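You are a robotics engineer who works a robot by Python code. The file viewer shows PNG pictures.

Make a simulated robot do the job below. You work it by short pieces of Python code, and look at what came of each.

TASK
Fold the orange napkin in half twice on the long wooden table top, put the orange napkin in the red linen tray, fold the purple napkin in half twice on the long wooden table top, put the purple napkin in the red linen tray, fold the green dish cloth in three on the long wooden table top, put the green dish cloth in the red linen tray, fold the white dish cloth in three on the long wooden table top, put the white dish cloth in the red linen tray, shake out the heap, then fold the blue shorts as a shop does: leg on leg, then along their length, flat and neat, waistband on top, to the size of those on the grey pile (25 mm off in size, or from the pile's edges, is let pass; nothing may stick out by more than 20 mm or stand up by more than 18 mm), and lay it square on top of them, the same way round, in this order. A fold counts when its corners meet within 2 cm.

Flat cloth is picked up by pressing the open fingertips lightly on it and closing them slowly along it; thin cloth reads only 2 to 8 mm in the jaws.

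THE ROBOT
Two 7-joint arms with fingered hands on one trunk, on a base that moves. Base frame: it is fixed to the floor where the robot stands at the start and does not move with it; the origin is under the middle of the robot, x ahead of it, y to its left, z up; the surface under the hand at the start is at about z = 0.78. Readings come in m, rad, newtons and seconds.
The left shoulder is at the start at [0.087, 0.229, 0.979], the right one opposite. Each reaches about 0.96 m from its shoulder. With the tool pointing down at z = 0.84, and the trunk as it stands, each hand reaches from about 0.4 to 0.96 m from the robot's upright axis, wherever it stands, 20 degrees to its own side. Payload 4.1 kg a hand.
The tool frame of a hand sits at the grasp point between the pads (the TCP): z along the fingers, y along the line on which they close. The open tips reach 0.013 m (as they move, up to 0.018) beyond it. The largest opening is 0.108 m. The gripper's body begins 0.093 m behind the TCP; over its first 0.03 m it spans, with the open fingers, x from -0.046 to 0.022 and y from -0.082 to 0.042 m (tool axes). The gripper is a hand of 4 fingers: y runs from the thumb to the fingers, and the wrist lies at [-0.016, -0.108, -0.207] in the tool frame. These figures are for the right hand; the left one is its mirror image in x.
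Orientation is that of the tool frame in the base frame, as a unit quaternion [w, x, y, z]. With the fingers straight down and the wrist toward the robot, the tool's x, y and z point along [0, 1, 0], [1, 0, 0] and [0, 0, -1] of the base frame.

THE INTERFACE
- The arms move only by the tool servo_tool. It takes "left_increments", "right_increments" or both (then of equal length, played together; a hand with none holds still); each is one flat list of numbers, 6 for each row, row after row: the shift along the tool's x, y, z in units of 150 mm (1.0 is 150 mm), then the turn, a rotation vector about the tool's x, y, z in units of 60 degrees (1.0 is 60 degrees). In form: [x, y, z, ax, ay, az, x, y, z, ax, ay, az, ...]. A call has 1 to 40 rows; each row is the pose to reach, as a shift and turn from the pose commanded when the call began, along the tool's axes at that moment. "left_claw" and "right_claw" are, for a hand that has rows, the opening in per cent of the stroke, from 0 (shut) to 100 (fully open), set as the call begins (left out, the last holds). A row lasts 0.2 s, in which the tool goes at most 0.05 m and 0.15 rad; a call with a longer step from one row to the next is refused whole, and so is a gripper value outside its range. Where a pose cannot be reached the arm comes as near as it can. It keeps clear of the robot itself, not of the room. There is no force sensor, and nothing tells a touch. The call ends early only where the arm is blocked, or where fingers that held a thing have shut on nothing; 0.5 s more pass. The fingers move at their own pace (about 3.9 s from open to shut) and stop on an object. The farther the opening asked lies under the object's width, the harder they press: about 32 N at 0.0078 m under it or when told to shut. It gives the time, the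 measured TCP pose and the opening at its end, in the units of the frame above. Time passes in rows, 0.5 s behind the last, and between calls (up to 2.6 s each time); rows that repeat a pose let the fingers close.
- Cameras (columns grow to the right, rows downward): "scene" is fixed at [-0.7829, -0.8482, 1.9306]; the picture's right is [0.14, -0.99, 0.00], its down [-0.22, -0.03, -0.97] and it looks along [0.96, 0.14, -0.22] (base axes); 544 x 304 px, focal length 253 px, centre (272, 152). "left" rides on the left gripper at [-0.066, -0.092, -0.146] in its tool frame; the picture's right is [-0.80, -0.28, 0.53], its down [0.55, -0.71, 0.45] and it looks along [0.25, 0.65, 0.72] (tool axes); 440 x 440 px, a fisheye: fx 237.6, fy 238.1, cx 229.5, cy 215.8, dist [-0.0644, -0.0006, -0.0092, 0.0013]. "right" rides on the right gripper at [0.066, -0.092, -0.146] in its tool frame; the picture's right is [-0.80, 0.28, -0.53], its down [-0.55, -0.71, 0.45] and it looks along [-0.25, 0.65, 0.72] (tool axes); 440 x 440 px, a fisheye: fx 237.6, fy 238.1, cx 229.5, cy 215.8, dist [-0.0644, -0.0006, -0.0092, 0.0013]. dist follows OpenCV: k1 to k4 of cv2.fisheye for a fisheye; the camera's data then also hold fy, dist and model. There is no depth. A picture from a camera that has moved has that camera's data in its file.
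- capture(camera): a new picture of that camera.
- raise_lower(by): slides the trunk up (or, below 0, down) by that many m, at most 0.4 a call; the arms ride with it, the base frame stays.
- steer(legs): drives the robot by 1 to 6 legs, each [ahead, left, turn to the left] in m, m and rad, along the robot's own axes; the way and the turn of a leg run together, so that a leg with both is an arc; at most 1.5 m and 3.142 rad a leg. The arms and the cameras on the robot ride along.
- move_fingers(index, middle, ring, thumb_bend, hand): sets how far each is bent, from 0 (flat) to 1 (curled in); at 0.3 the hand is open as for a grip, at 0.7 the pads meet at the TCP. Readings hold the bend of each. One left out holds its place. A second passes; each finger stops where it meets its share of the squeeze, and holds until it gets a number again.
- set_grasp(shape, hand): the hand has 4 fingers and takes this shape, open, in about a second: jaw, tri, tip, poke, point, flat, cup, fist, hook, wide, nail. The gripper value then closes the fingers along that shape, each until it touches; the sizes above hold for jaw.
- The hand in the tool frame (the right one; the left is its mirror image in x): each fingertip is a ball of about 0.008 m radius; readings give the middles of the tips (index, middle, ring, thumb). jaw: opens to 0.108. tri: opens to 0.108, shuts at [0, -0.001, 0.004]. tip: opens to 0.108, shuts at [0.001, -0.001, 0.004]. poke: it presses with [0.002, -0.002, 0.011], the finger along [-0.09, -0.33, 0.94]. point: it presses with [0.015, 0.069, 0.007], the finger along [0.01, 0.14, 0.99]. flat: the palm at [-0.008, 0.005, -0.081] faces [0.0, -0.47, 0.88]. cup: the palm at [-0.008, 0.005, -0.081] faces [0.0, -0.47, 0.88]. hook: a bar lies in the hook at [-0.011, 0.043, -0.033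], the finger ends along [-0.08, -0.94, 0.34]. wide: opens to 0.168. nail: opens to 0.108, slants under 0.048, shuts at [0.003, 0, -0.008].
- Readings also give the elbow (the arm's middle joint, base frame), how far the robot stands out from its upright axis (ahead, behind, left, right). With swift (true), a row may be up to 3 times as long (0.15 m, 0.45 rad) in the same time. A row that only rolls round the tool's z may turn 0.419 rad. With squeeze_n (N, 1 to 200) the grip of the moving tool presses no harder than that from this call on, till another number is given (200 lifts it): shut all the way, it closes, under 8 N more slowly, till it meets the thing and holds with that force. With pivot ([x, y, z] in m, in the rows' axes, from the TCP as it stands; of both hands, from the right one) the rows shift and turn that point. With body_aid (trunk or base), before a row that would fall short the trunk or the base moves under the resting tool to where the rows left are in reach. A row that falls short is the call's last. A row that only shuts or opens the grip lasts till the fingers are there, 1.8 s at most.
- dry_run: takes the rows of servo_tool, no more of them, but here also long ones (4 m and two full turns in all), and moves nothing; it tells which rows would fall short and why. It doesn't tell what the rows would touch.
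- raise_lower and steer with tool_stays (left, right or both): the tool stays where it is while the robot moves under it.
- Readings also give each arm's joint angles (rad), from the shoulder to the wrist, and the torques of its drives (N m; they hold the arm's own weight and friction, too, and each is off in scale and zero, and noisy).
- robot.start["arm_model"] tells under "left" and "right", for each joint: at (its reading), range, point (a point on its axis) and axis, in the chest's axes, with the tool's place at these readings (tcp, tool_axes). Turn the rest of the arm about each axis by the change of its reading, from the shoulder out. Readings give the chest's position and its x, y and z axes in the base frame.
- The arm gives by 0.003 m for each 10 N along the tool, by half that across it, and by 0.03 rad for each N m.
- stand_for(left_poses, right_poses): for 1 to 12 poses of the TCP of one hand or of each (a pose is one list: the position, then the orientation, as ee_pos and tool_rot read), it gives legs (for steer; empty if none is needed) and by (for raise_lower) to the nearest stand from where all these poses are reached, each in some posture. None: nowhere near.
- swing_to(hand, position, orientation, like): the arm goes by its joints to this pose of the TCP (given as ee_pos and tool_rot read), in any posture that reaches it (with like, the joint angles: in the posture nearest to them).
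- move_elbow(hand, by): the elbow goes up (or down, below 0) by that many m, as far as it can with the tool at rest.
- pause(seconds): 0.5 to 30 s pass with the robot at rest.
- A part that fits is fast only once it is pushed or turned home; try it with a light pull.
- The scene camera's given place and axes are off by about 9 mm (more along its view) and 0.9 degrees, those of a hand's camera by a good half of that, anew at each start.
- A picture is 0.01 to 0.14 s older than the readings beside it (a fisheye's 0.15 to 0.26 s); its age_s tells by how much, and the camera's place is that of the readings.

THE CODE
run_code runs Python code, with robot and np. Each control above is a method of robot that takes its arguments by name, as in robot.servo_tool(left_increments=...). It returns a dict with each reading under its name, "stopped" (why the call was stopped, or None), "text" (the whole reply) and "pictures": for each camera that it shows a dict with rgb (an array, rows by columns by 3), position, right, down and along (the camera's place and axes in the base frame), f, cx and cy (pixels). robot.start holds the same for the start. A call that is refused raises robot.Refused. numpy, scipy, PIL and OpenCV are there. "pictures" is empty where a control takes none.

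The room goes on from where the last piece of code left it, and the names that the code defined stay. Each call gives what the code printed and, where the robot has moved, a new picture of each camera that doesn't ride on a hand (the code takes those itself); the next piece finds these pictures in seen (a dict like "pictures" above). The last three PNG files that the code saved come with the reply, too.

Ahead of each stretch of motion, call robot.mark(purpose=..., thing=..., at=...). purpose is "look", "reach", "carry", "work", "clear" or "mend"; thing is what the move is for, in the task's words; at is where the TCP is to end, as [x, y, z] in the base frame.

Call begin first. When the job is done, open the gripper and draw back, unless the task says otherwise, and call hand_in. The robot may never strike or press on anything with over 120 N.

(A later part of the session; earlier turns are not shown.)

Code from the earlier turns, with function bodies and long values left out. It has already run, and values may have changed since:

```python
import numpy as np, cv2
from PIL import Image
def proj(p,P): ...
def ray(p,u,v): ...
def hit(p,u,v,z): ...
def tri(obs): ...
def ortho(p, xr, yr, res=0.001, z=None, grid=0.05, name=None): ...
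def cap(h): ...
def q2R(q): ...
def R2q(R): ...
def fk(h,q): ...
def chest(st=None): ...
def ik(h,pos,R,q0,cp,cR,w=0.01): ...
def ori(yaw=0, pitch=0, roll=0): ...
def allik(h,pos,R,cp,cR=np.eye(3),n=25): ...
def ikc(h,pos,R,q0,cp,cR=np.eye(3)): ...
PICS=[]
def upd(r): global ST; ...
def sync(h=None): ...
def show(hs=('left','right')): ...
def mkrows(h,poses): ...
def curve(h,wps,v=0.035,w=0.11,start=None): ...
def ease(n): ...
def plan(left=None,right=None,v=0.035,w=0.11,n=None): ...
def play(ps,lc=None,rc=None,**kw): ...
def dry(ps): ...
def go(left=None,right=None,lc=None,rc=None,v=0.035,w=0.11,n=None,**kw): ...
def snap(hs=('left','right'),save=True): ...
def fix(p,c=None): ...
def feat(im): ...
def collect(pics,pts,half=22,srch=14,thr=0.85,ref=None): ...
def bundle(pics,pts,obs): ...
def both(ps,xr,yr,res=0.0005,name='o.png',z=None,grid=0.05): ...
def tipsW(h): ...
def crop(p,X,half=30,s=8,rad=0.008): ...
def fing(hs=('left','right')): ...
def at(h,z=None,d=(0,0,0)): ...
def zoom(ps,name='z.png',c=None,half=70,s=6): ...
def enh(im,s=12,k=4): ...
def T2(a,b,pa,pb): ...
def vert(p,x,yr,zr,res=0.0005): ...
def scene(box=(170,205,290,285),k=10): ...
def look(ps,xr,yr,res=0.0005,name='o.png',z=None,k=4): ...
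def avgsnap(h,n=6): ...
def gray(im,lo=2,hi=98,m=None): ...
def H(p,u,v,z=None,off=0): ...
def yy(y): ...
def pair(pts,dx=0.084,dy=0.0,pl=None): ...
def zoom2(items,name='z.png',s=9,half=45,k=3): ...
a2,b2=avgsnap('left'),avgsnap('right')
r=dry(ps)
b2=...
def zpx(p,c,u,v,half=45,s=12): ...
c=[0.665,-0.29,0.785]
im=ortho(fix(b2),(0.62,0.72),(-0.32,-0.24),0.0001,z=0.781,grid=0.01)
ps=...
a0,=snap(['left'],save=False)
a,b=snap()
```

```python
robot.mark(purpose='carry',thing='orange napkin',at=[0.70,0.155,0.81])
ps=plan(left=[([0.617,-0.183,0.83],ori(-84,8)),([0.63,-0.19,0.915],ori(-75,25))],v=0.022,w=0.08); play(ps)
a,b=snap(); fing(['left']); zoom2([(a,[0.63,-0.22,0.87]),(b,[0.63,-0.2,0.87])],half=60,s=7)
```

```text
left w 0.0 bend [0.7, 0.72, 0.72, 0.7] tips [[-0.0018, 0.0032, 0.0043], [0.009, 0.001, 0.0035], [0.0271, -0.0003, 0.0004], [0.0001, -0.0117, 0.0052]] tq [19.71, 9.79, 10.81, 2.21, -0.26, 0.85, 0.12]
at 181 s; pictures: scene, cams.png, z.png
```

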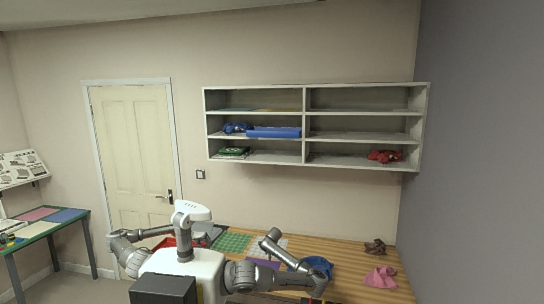

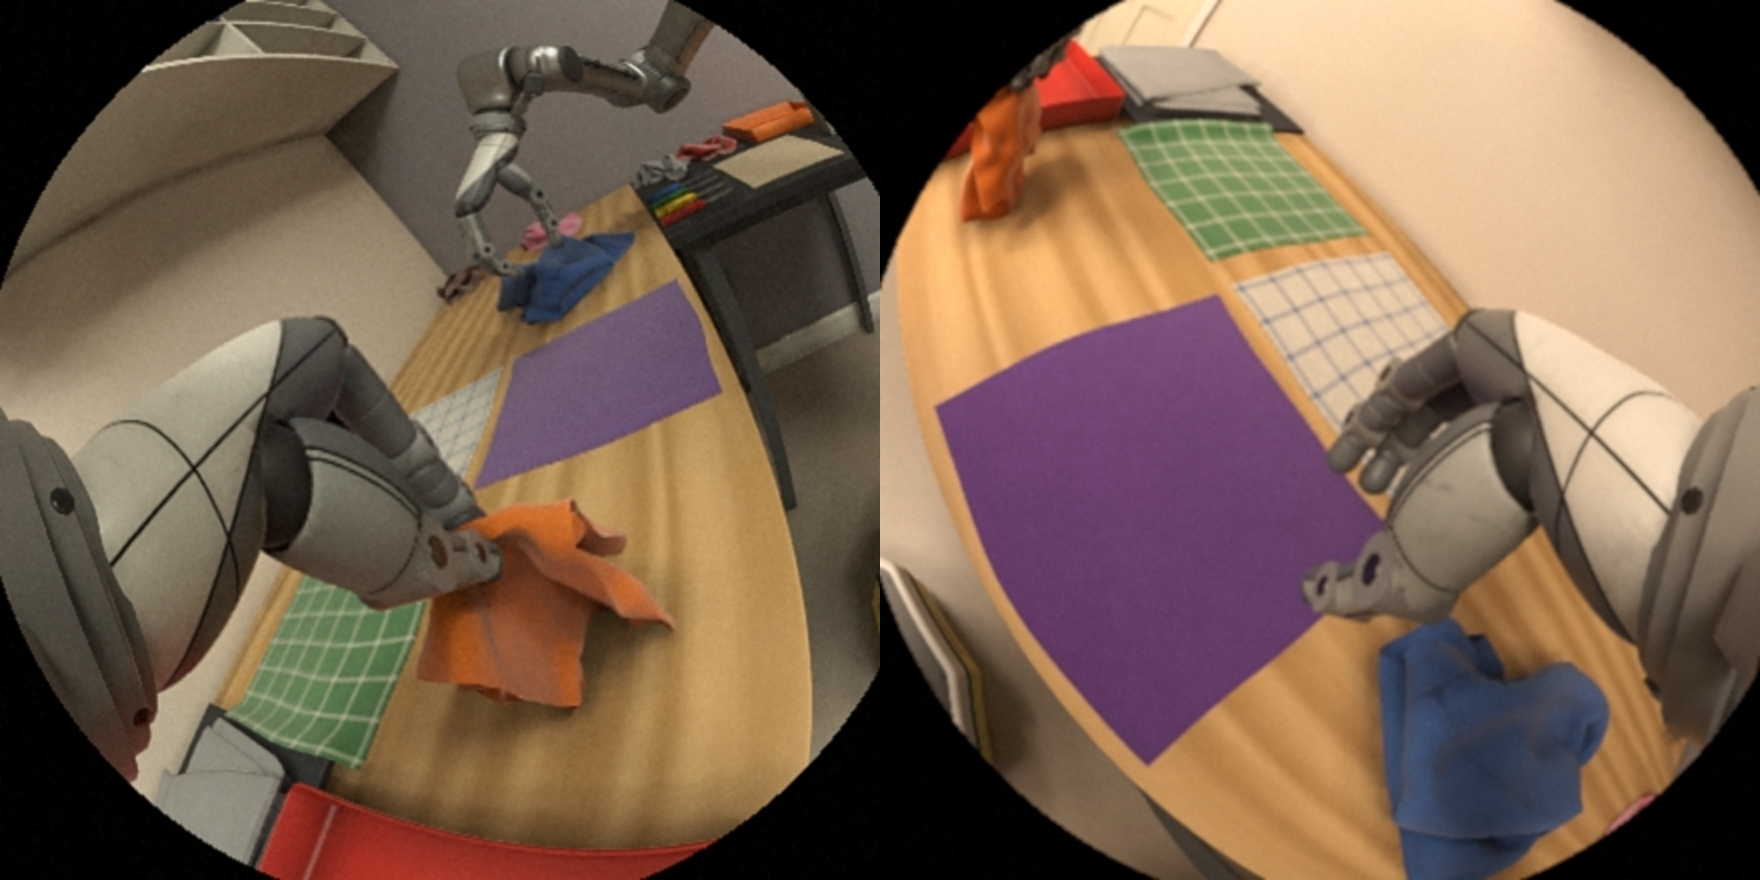

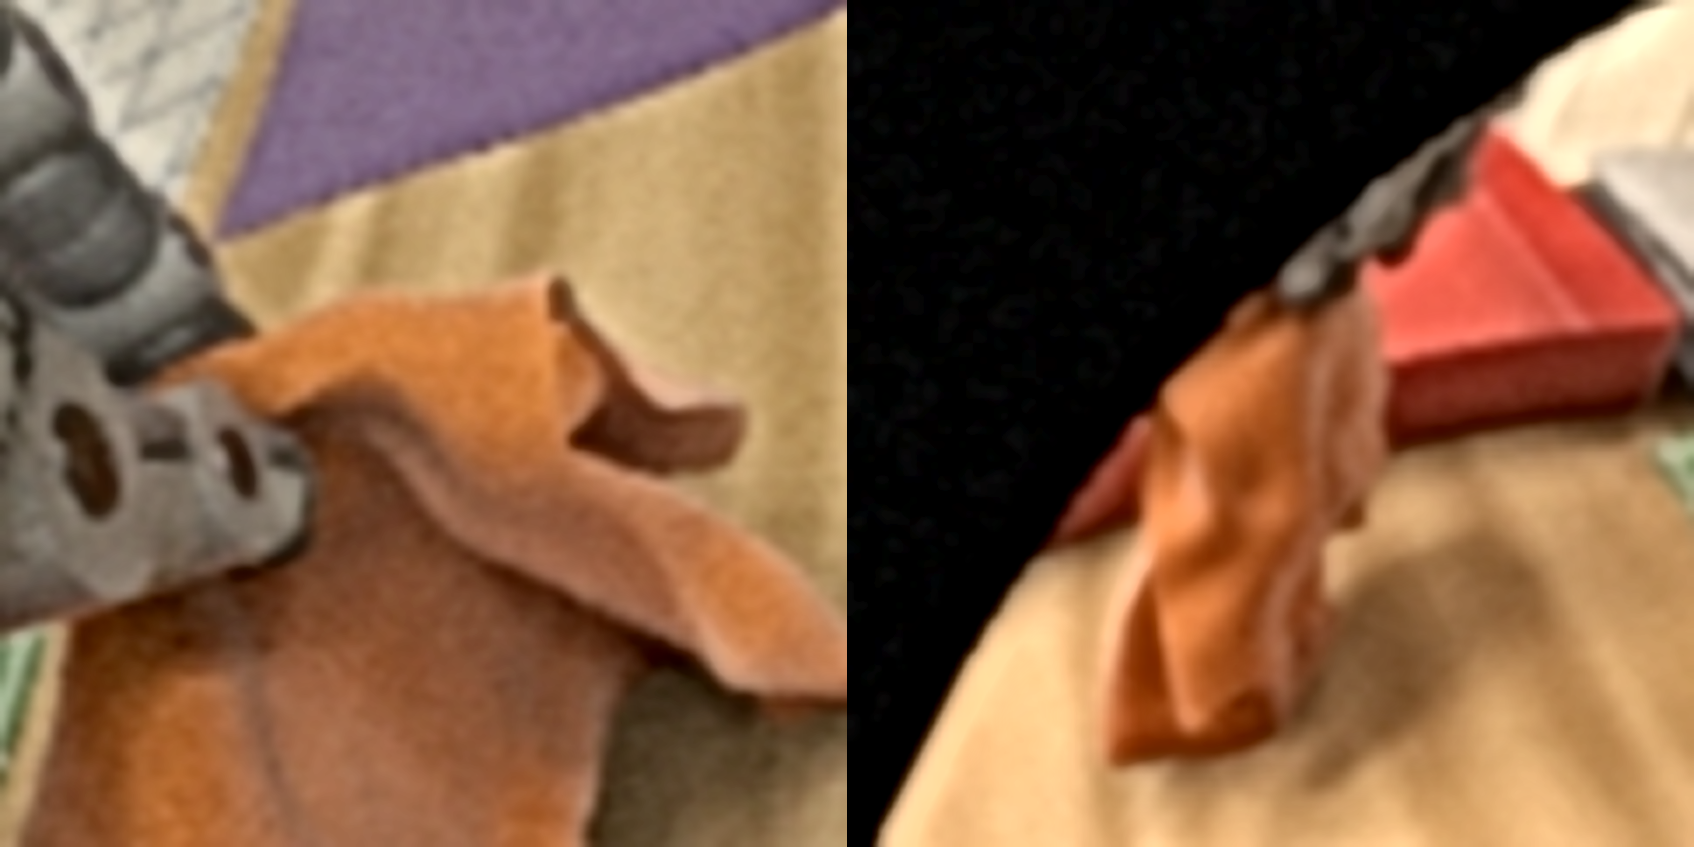

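```python
T2(a,b,(673,630),(962,220)); T2(a,b,(625,545),(977,213)); T2(a,b,(572,503),(975,115))
a2,b2=avgsnap('left'),avgsnap('right')
zoom2([(a2,[0.65,-0.17,0.85])],half=85,s=6,name='z1.png'); scene((170,215,270,285),10)
ps=plan(left=[([0.62,-0.05,0.96],ori(-45,5)),([0.62,0.15,0.94],ori(-5.5,-15)),([0.70,0.15,0.87],ori(-5.5,-22)),([0.79,0.145,0.81],ori(-5.5,-22))],v=0.04,w=0.13); dry(ps)
```

```text
[ 0.591 -0.203  0.777] 0.0009
[ 0.6   -0.248  0.813] 0.0036
[ 0.592 -0.204  0.896] 0.0023
every row is in reach
left fingertips at the last pose, as now bent (base frame): [[0.79, 0.143, 0.804], [0.79, 0.154, 0.806], [0.792, 0.172, 0.809], [0.776, 0.146, 0.809]]
at 182 s; pictures: scene, z1.png, s.png
```

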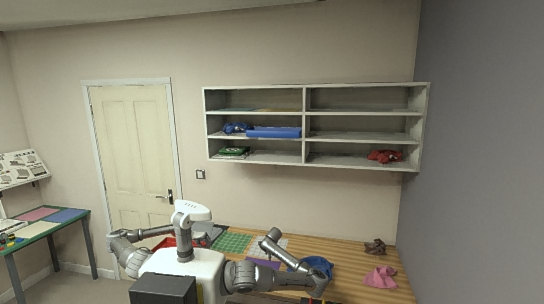

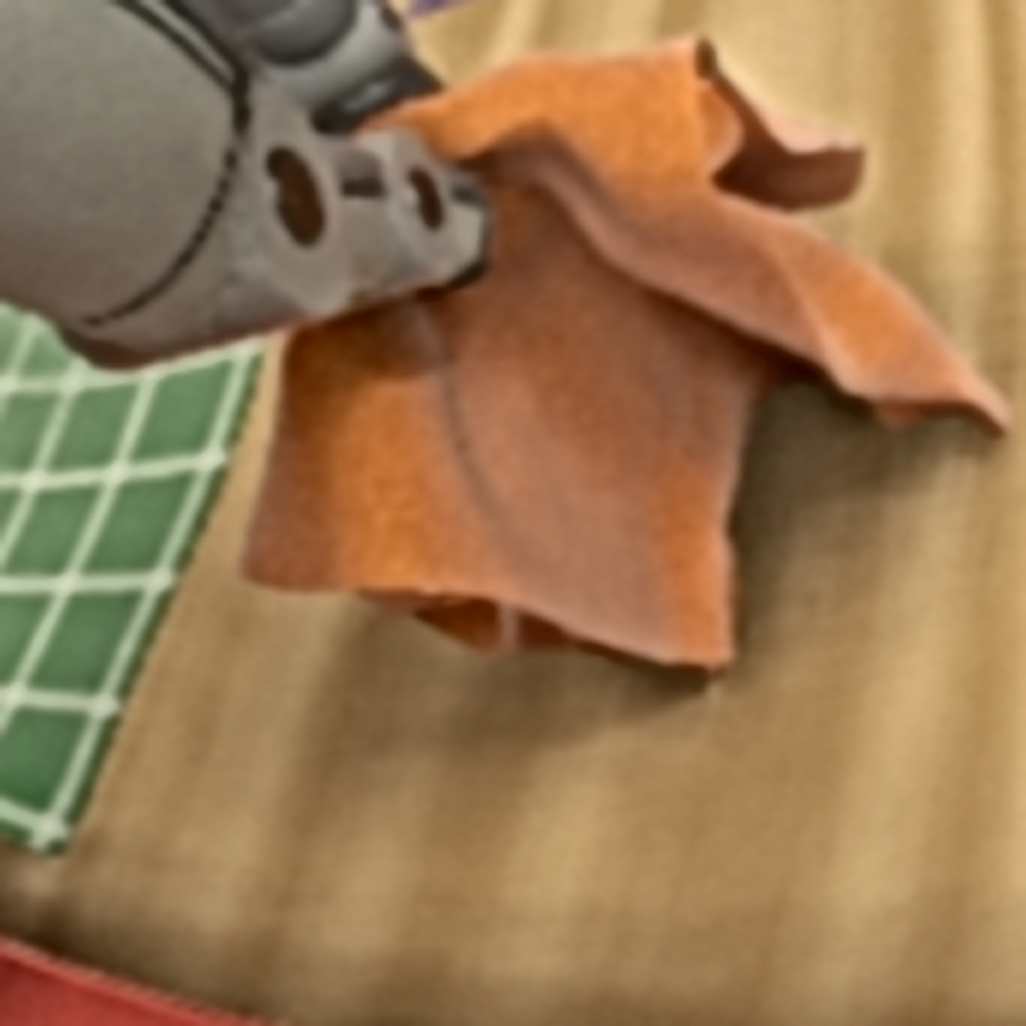

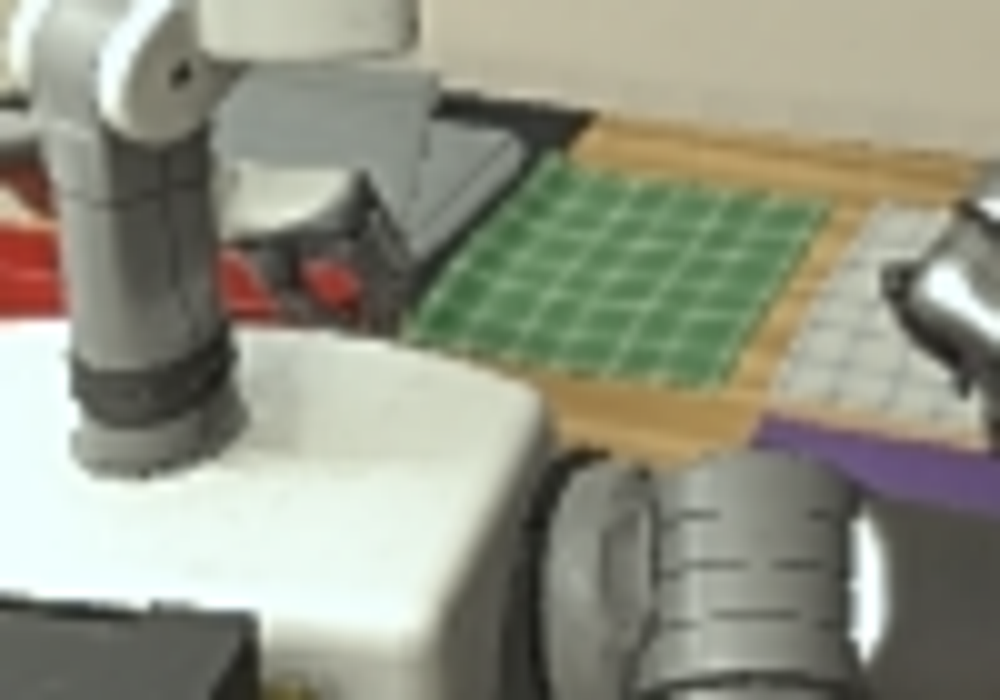

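```python
cand=[p for p in PICS if p['hand']=='right' and abs(p['tcp'][2]-1.07)<0.01]+[PICS[0]]+[p for p in PICS if p['hand']=='left' and abs(p['tcp'][2]-1.07)<0.01]
ims=[ortho(fix(p),(0.48,0.92),(-0.16,0.32),0.0008,z=0.828) for p in cand]
Image.fromarray(np.hstack(ims)).save('o.png')
```

```text
at 182 s; pictures: o.png
```

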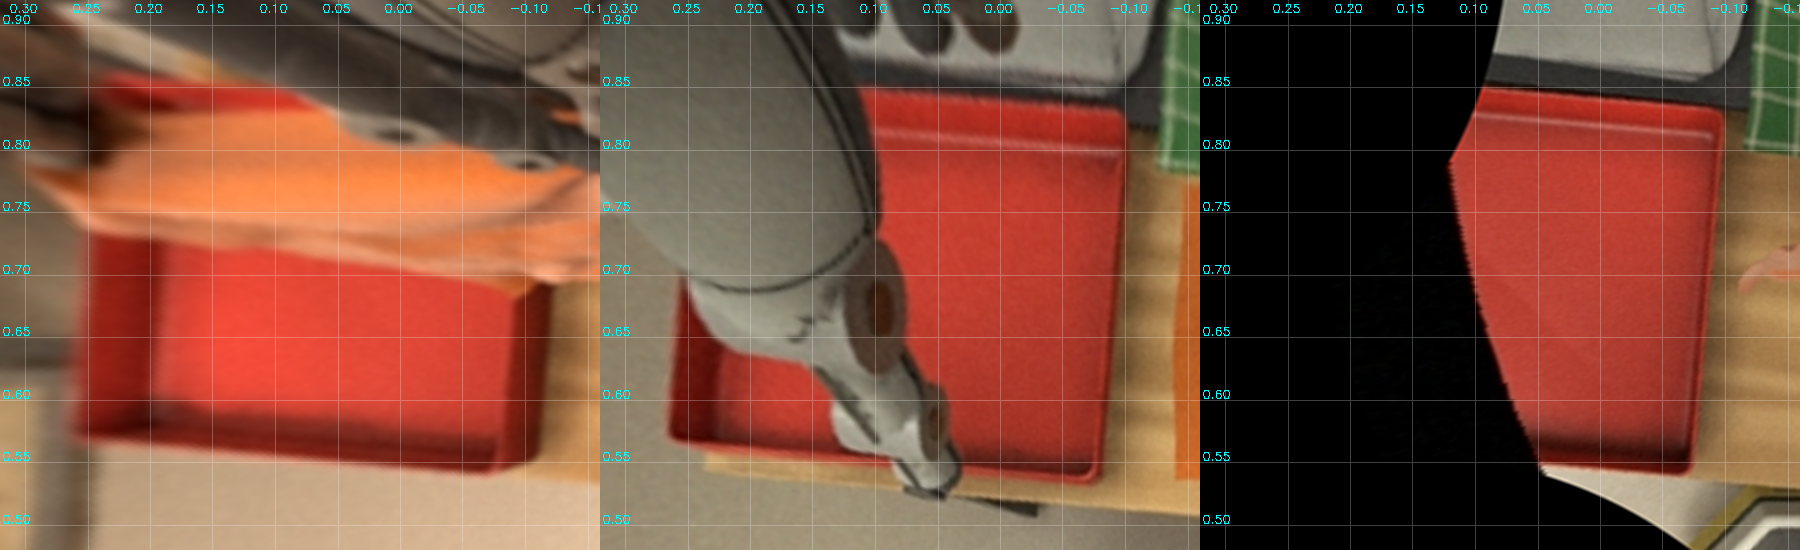

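```python
robot.mark(purpose='carry',thing='orange napkin',at=[0.625,-0.004,0.808])
ps=plan(left=[([0.66,-0.17,0.975],ori(-60,22)),([0.75,-0.06,0.99],ori(-20,20)),([0.785,-0.018,0.945],ori(-5,22))],v=0.03,w=0.1); dry(ps); play(ps)
a0,=snap(['left'],save=False)
ps=plan(left=[([0.76,-0.016,0.915],ori(-5,26)),([0.70,-0.011,0.868],ori(-5,26)),([0.65,-0.006,0.828],ori(-5,22)),([0.628,-0.004,0.808],ori(-5,18))],v=0.018,w=0.08); dry(ps); play(ps); show(['left'])
a,=snap(['left'],save=False)
Image.fromarray(np.hstack([cv2.resize(p['rgb'],(880,880),interpolation=cv2.INTER_CUBIC) for p in (a0,a)])).save('cams.png')
```

```text
every row is in reach
left fingertips at the last pose, as now bent (base frame): [[0.789, -0.02, 0.942], [0.788, -0.009, 0.942], [0.787, 0.009, 0.944], [0.776, -0.017, 0.935]]
every row is in reach
left fingertips at the last pose, as now bent (base frame): [[0.631, -0.007, 0.805], [0.63, 0.005, 0.805], [0.63, 0.023, 0.808], [0.617, -0.003, 0.8]]
left pos [0.6278, -0.0049, 0.8083] err [-0.0002 -0.0009  0.0003] [0.    0.003 0.004] w 0.0 q [ 0.37  1.23 -0.93  2.04  0.   -0.75  1.4 ] el [0.204, 0.234, 1.044]
at 189 s; pictures: scene, cams.png
```

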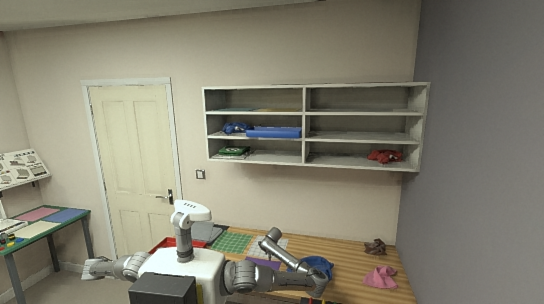

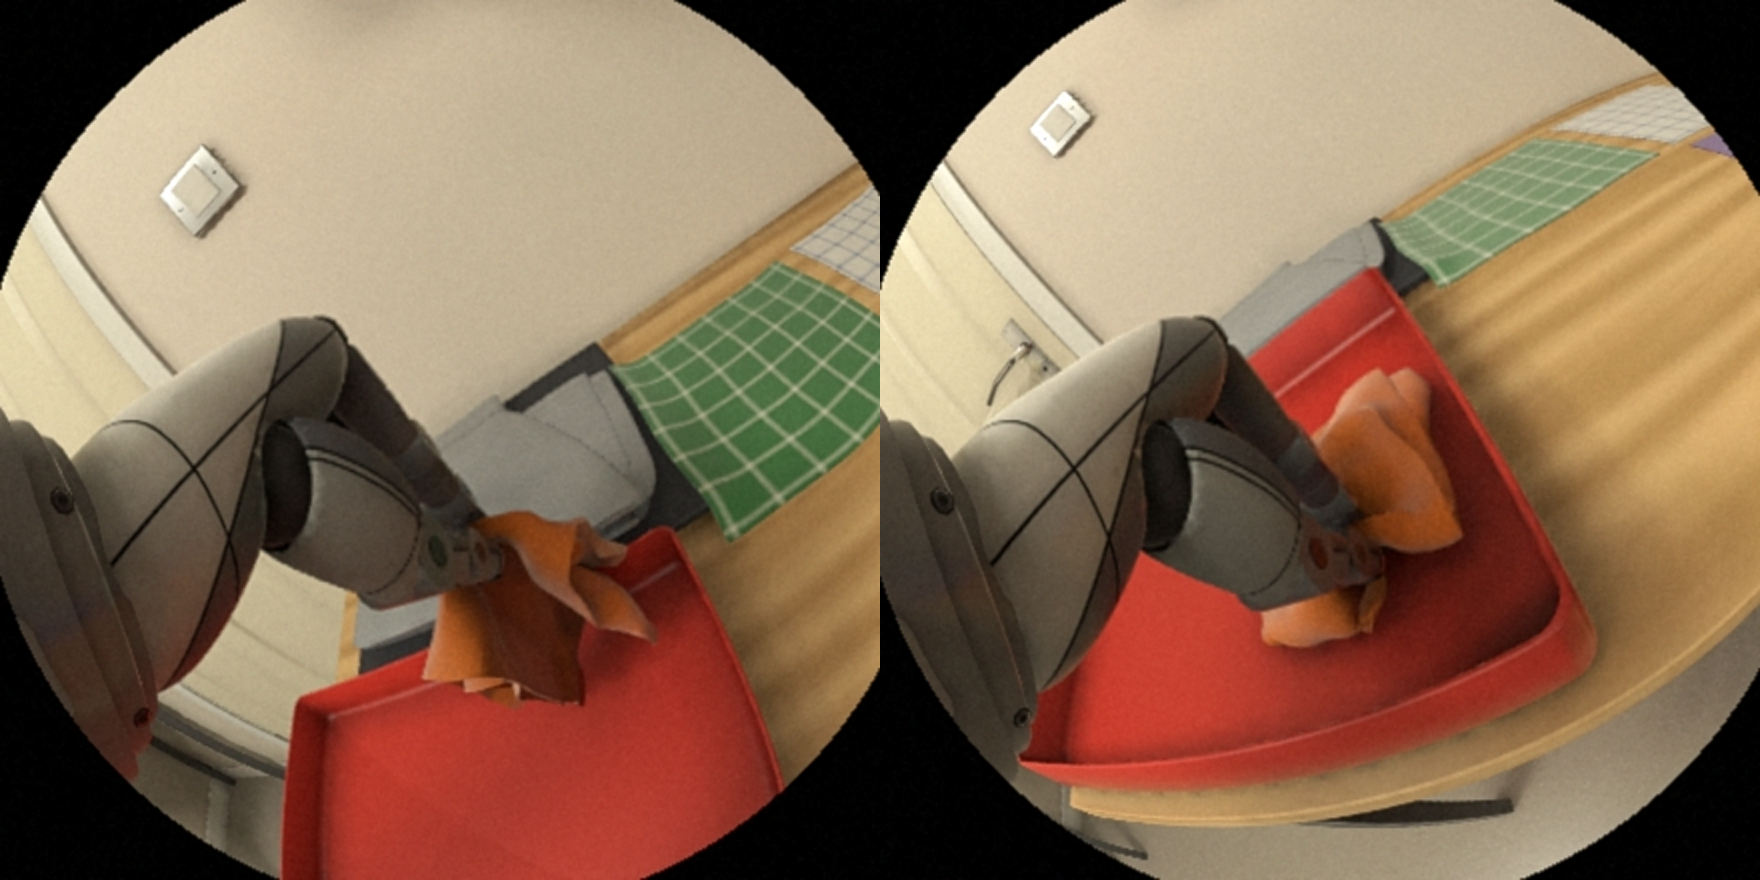

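```python
robot.mark(purpose='mend',thing='orange napkin',at=[0.775,-0.005,0.808])
ps=plan(left=[([0.64,-0.003,0.87],ori(-5,12)),([0.63,0.005,0.945],ori(-5,-12))],v=0.022,w=0.08); dry(ps); play(ps)
a0,=snap(['left'],save=False)
ps=plan(left=[([0.655,0.003,0.918],ori(-5,-22)),([0.70,0.0,0.875],ori(-5,-25)),([0.745,-0.003,0.835],ori(-5,-24)),([0.775,-0.005,0.809],ori(-5,-22))],v=0.018,w=0.08); dry(ps); play(ps); show(['left'])
a,=snap(['left'],save=False)
Image.fromarray(np.hstack([cv2.resize(p['rgb'],(880,880),interpolation=cv2.INTER_CUBIC) for p in (a0,a)])).save('cams.png')
```

```text
every row is in reach
left fingertips at the last pose, as now bent (base frame): [[0.632, 0.003, 0.94], [0.631, 0.014, 0.942], [0.632, 0.032, 0.945], [0.617, 0.006, 0.943]]
every row is in reach
left fingertips at the last pose, as now bent (base frame): [[0.775, -0.007, 0.804], [0.775, 0.004, 0.805], [0.777, 0.022, 0.808], [0.761, -0.004, 0.808]]
left pos [0.7749, -0.0042, 0.8088] err [-0.0001  0.0008 -0.0002] [0.003 0.008 0.003] w 0.0 q [ 1.13  0.86 -1.21  1.17  1.32 -1.14  0.48] el [0.422, 0.093, 1.106]
at 195 s; pictures: scene, cams.png
```

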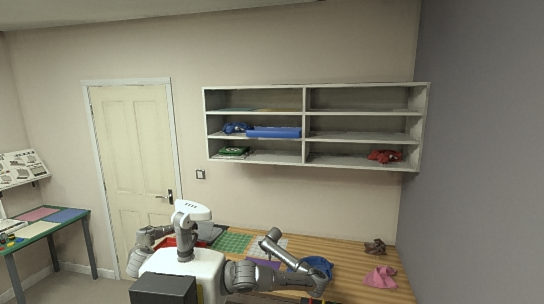

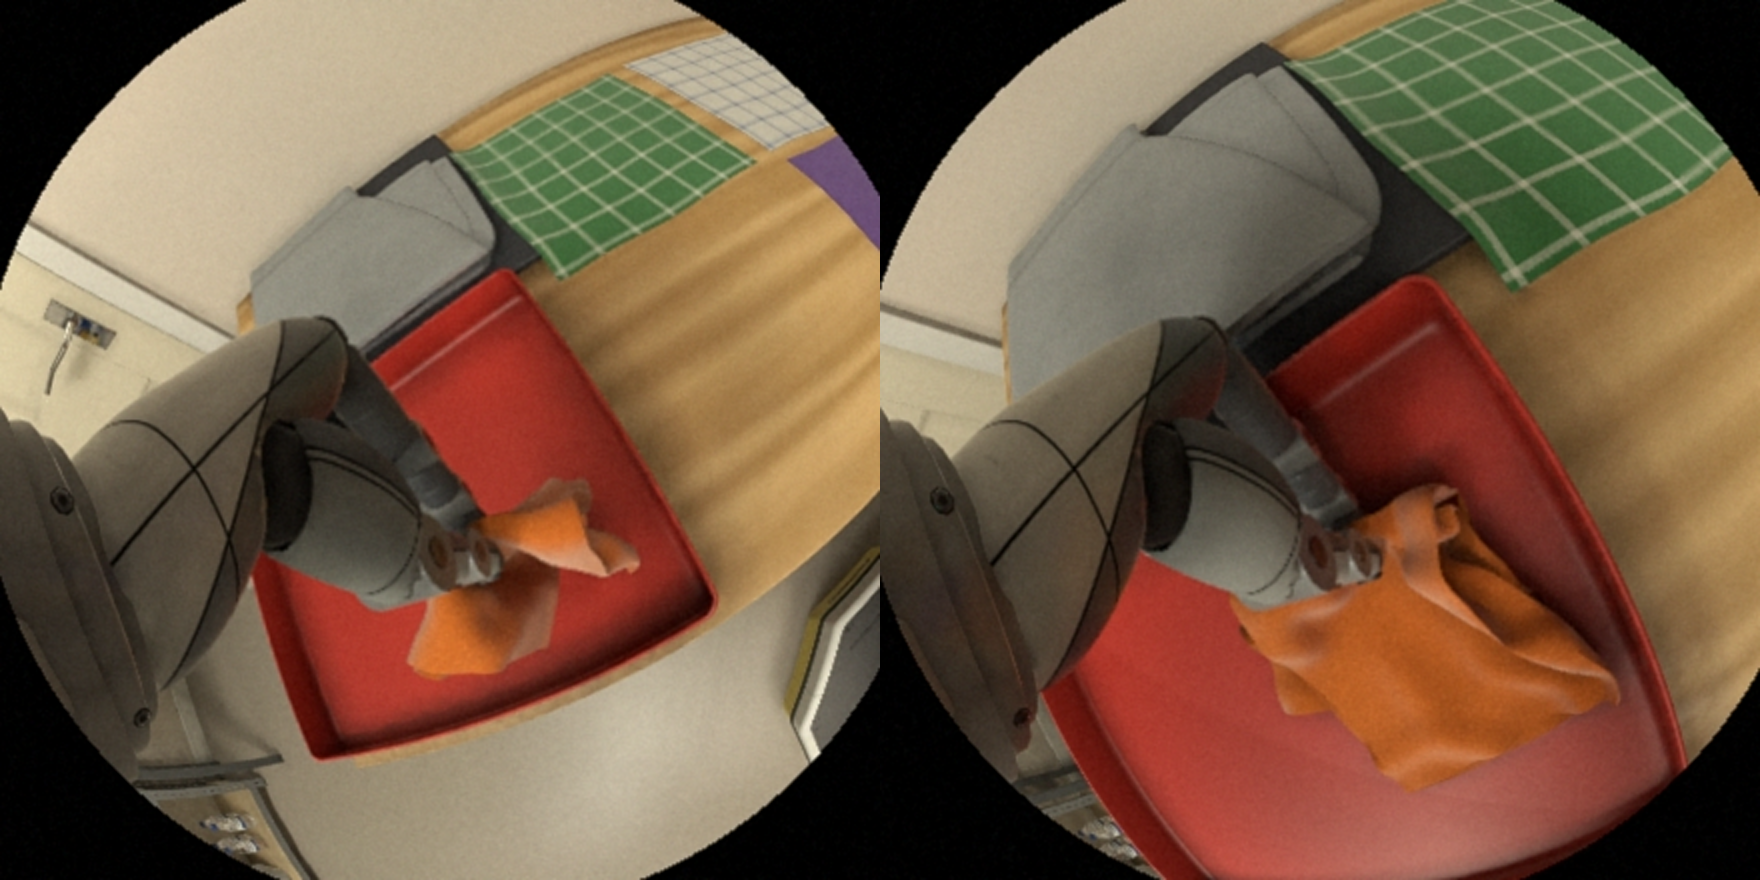

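```python
a2=avgsnap('left',8); look([a2],(0.60,0.84),(-0.12,0.14),res=0.0003,z=0.787,k=5)
```

```text
at 195 s; pictures: o.png
```

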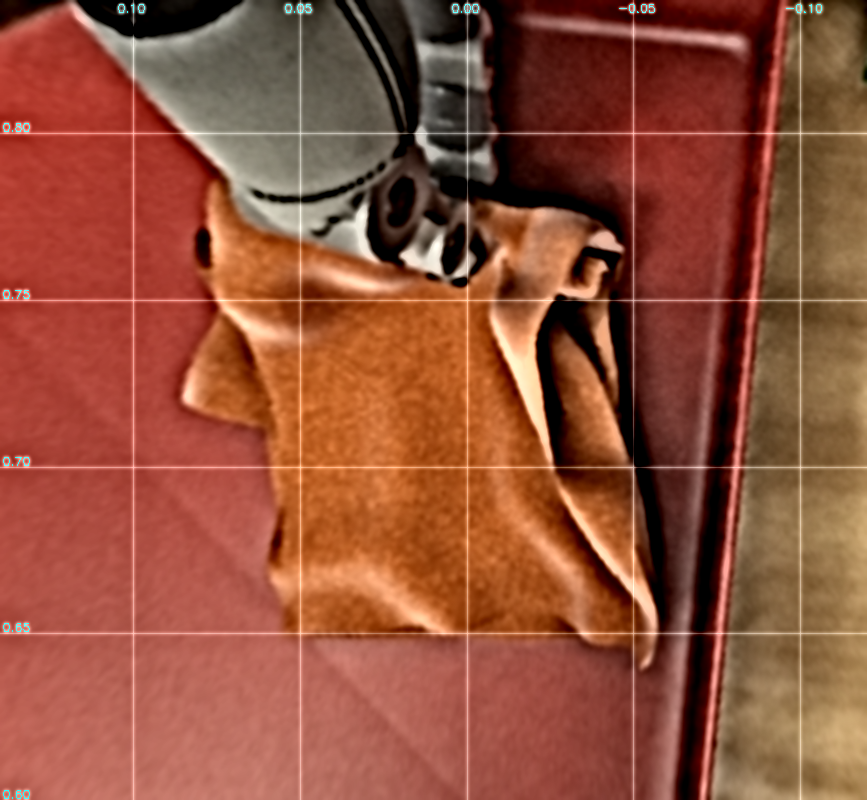

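```python
robot.mark(purpose='mend',thing='orange napkin',at=[0.65,-0.345,0.806])
ps=plan(left=[([0.74,0.0,0.89],ori(-25,-15)),([0.68,0.0,0.945],ori(-75,-10)),([0.66,-0.08,0.915],ori(-90,-15)),([0.655,-0.165,0.865],ori(-90,-22)),([0.65,-0.25,0.82],ori(-90,-24)),([0.65,-0.345,0.806],ori(-90,-24))],v=0.025,w=0.11); print(len(ps['left'])); dry(ps); play(ps); show(['left'])
a,b=snap(); look([a,b],(0.54,0.78),(-0.42,-0.16),res=0.0003,k=5)
```

```text
29
every row is in reach
left fingertips at the last pose, as now bent (base frame): [[0.648, -0.346, 0.801], [0.659, -0.345, 0.803], [0.677, -0.345, 0.806], [0.65, -0.332, 0.807]]
left pos [0.6504, -0.3454, 0.8066] err [ 0.0004 -0.0004  0.0006] [0.    0.004 0.001] w 0.0 q [ 1.23  0.48 -1.28  1.52  1.38 -1.27 -0.32] el [0.473, -0.045, 1.083]
at 202 s; pictures: scene, cams.png, o.png
```

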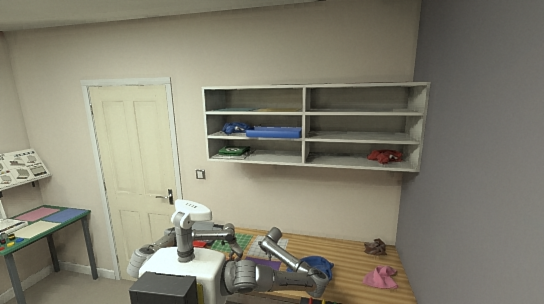

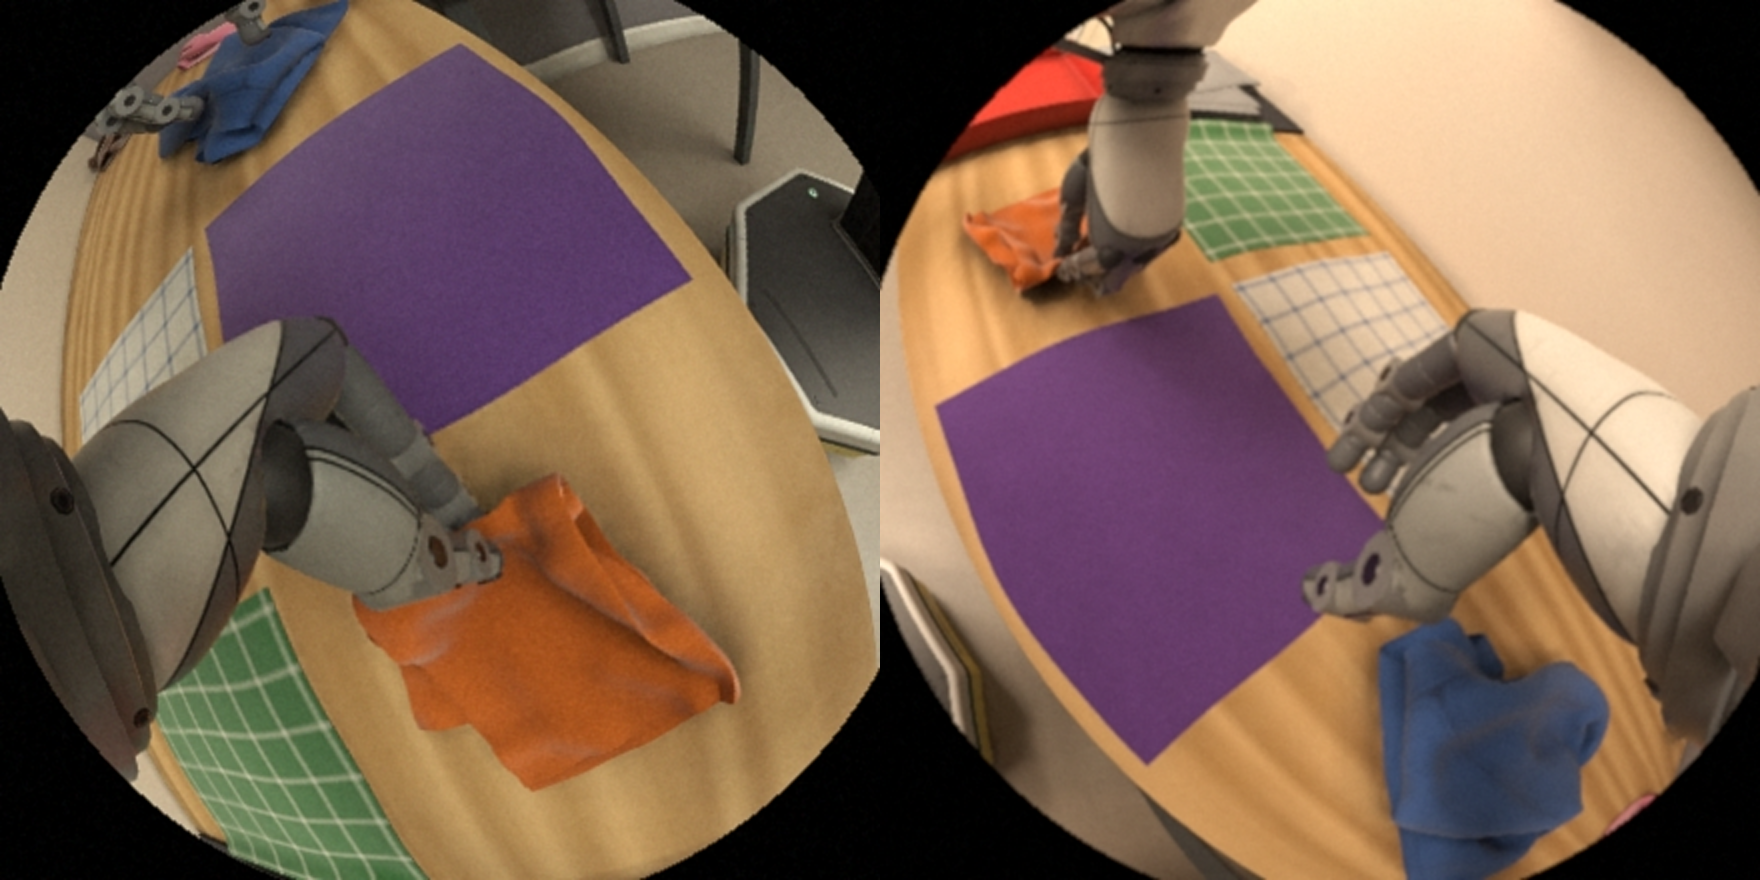

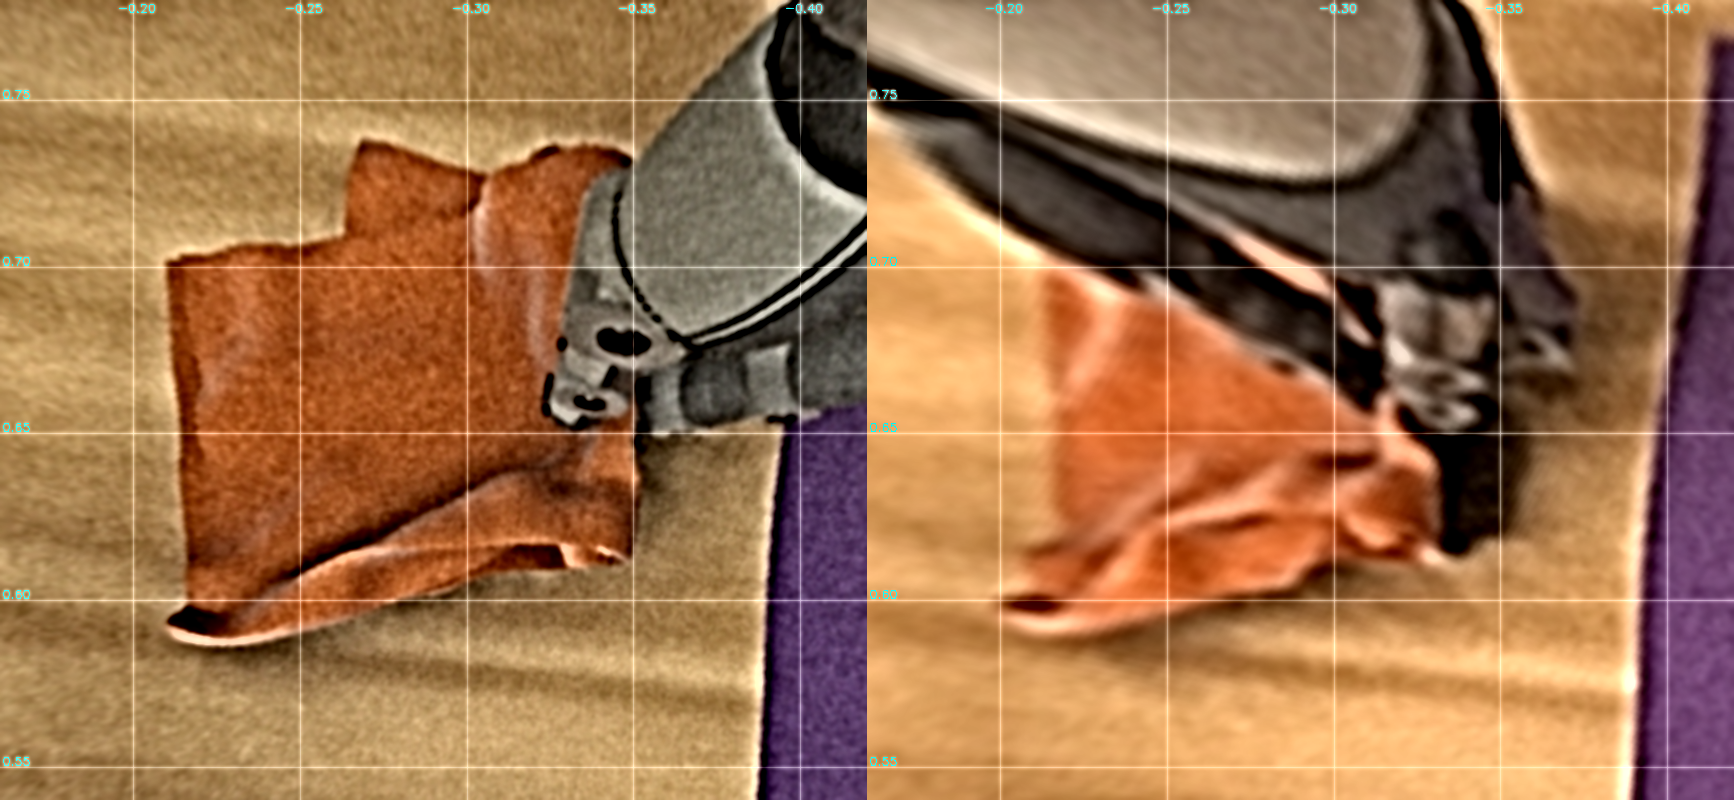

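```python
go(left=[at('left',d=(0,0.004,0.008))],n=4,lc=30)
go(left=[([0.655,-0.32,0.855],ori(-90,-14)),([0.73,-0.22,0.885],ori(-90,0))],right=[([0.61,-0.42,0.88],ori(88,0))],v=0.028,w=0.12,lc=38,rc=38); show()
a,b=snap(); a2,b2=avgsnap('left'),avgsnap('right'); look([a2,b2],(0.54,0.78),(-0.42,-0.16),res=0.0003,k=5)
```

```text
left pos [0.7306, -0.2185, 0.8849] err [ 0.0006  0.0015 -0.0001] [-0.004  0.006  0.002] w 0.0408 q [ 1.14  0.74 -0.94  1.36  1.78 -1.23 -0.86] el [0.441, 0.057, 1.098]
right pos [0.6096, -0.4193, 0.8798] err [-0.0004  0.0007 -0.0002] [ 0.002 -0.    -0.001] w 0.0415 q [ 0.91  0.75 -0.82  1.91  1.46 -1.23 -0.4 ] el [0.399, -0.788, 1.031]
at 207 s; pictures: scene, cams.png, o.png
```

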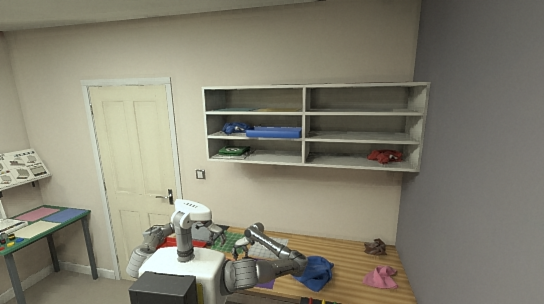

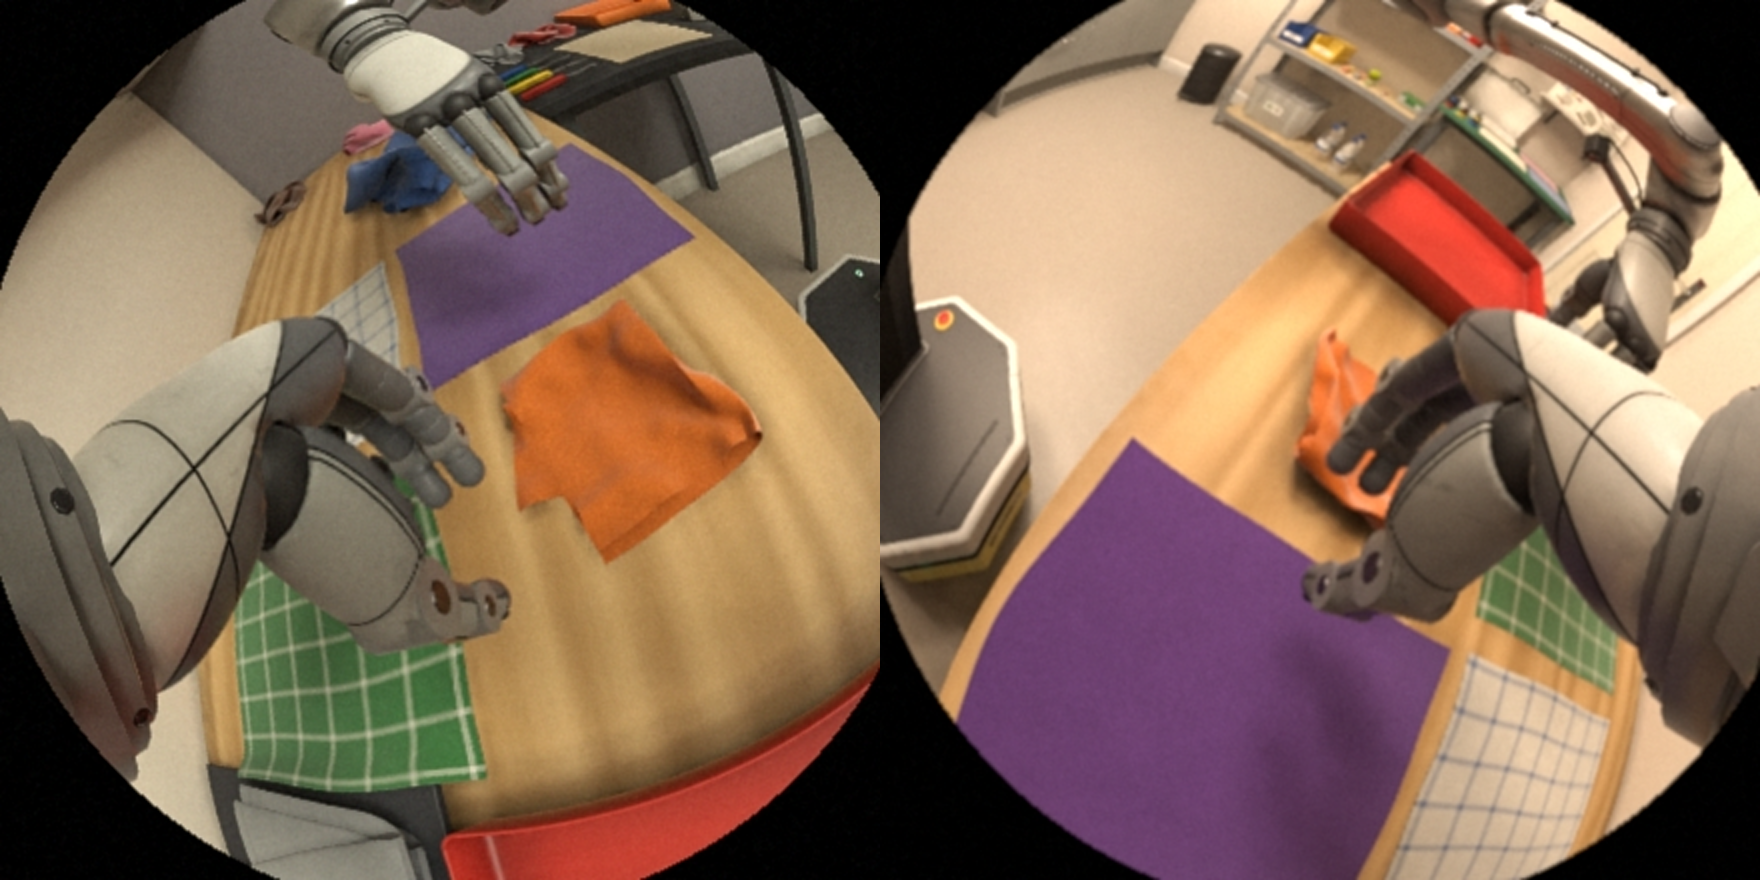

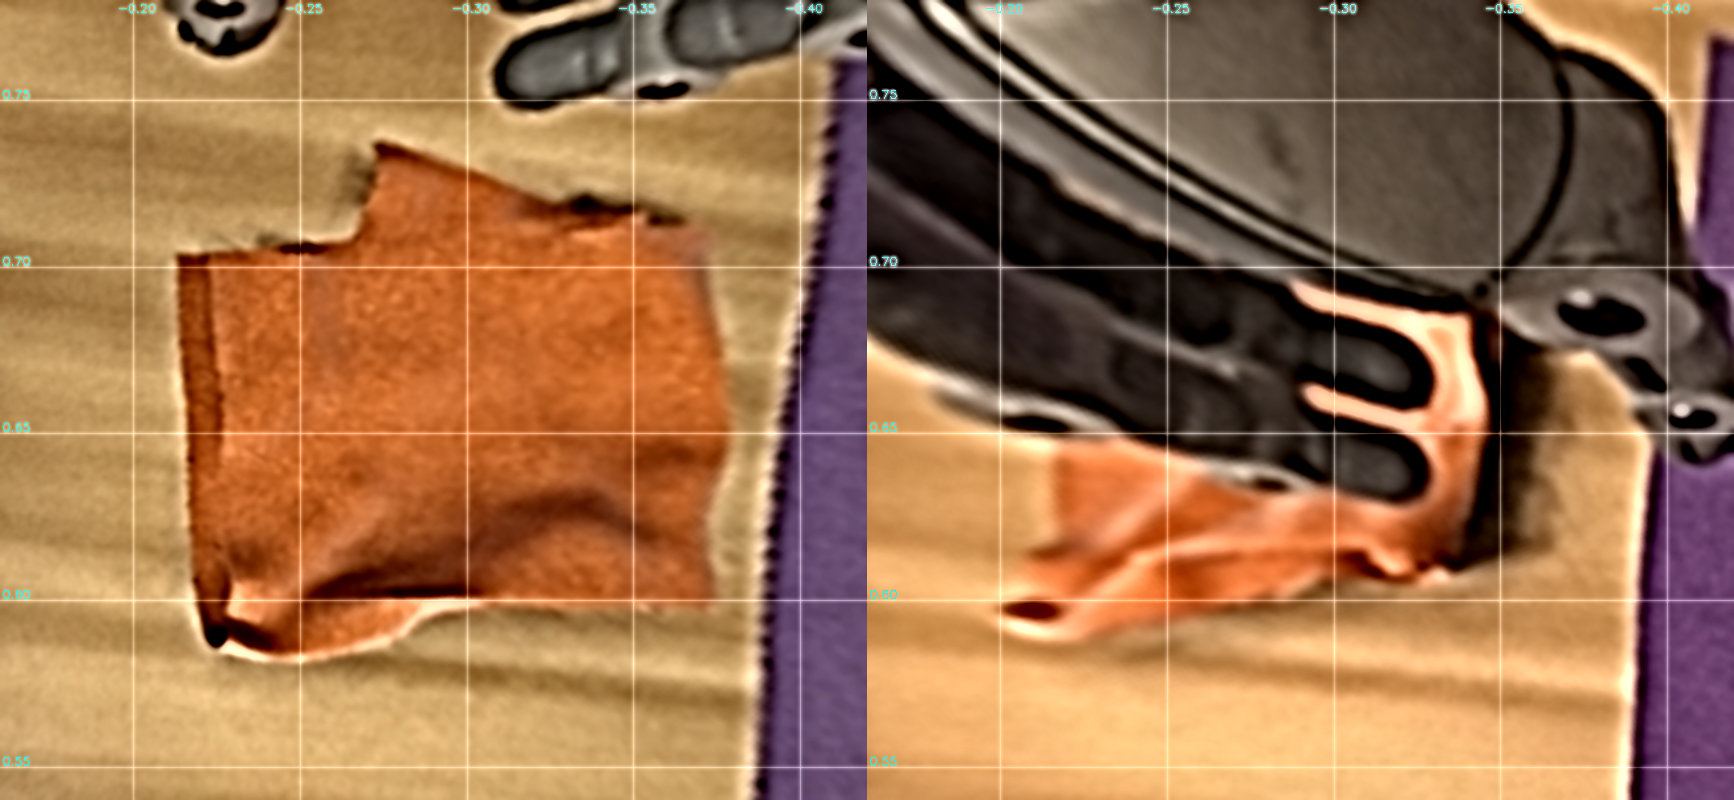

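```python
robot.mark(purpose='mend',thing='orange napkin',at=[0.719,-0.225,0.791])
Rl=ori(-90,-4,5)
ps=plan(left=[([0.735,-0.265,0.84],Rl),[0.733,-0.274,0.812],[0.733,-0.274,0.7915]],right=[([0.598,-0.275,0.85],ori(90,0.8)),[0.598,-0.258,0.82],[0.598,-0.258,0.791]],v=0.016); dry(ps)
play(ps,lc=0,rc=45,squeeze_n=10); show()
a0,b0=snap(save=False)
go(left=[[0.727,-0.25,0.7915],[0.719,-0.226,0.7915]],v=0.007); show()
a,b=snap(); look([a0,a],(0.54,0.78),(-0.42,-0.16),res=0.0003,k=5)
```

```text
every row is in reach
left fingertips at the last pose, as now bent (base frame): [[0.724, -0.302, 0.785], [0.742, -0.302, 0.786], [0.76, -0.303, 0.792], [0.735, -0.245, 0.791]]
right fingertips at the last pose, as now bent (base frame): [[0.589, -0.229, 0.788], [0.608, -0.229, 0.788], [0.626, -0.228, 0.791], [0.6, -0.286, 0.788]]
left pos [0.7333, -0.2733, 0.7933] err [0.0003 0.0007 0.0018] [-0.006  0.005  0.003] w 0.0 q [ 1.09  0.6  -1.06  1.33  1.58 -1.05 -0.83] el [0.447, 0.014, 1.055]
right pos [0.5986, -0.2561, 0.7934] err [0.0006 0.0019 0.0024] [-0.002  0.     0.   ] w 0.049 q [ 0.94  0.39 -1.02  1.66  1.21 -1.1  -0.33] el [0.427, -0.657, 0.978]
left pos [0.7188, -0.2253, 0.7939] err [-0.0002  0.0007  0.0024] [-0.006  0.005  0.003] w 0.0 q [ 1.03  0.7  -1.03  1.42  1.6  -1.07 -0.85] el [0.428, 0.055, 1.054]
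right pos [0.5986, -0.2563, 0.7939] err [0.0006 0.0017 0.0029] [-0.004 -0.002 -0.   ] w 0.0476 q [ 0.94  0.39 -1.02  1.66  1.21 -1.1  -0.33] el [0.427, -0.656, 0.979]
at 213 s; pictures: scene, cams.png, o.png
```

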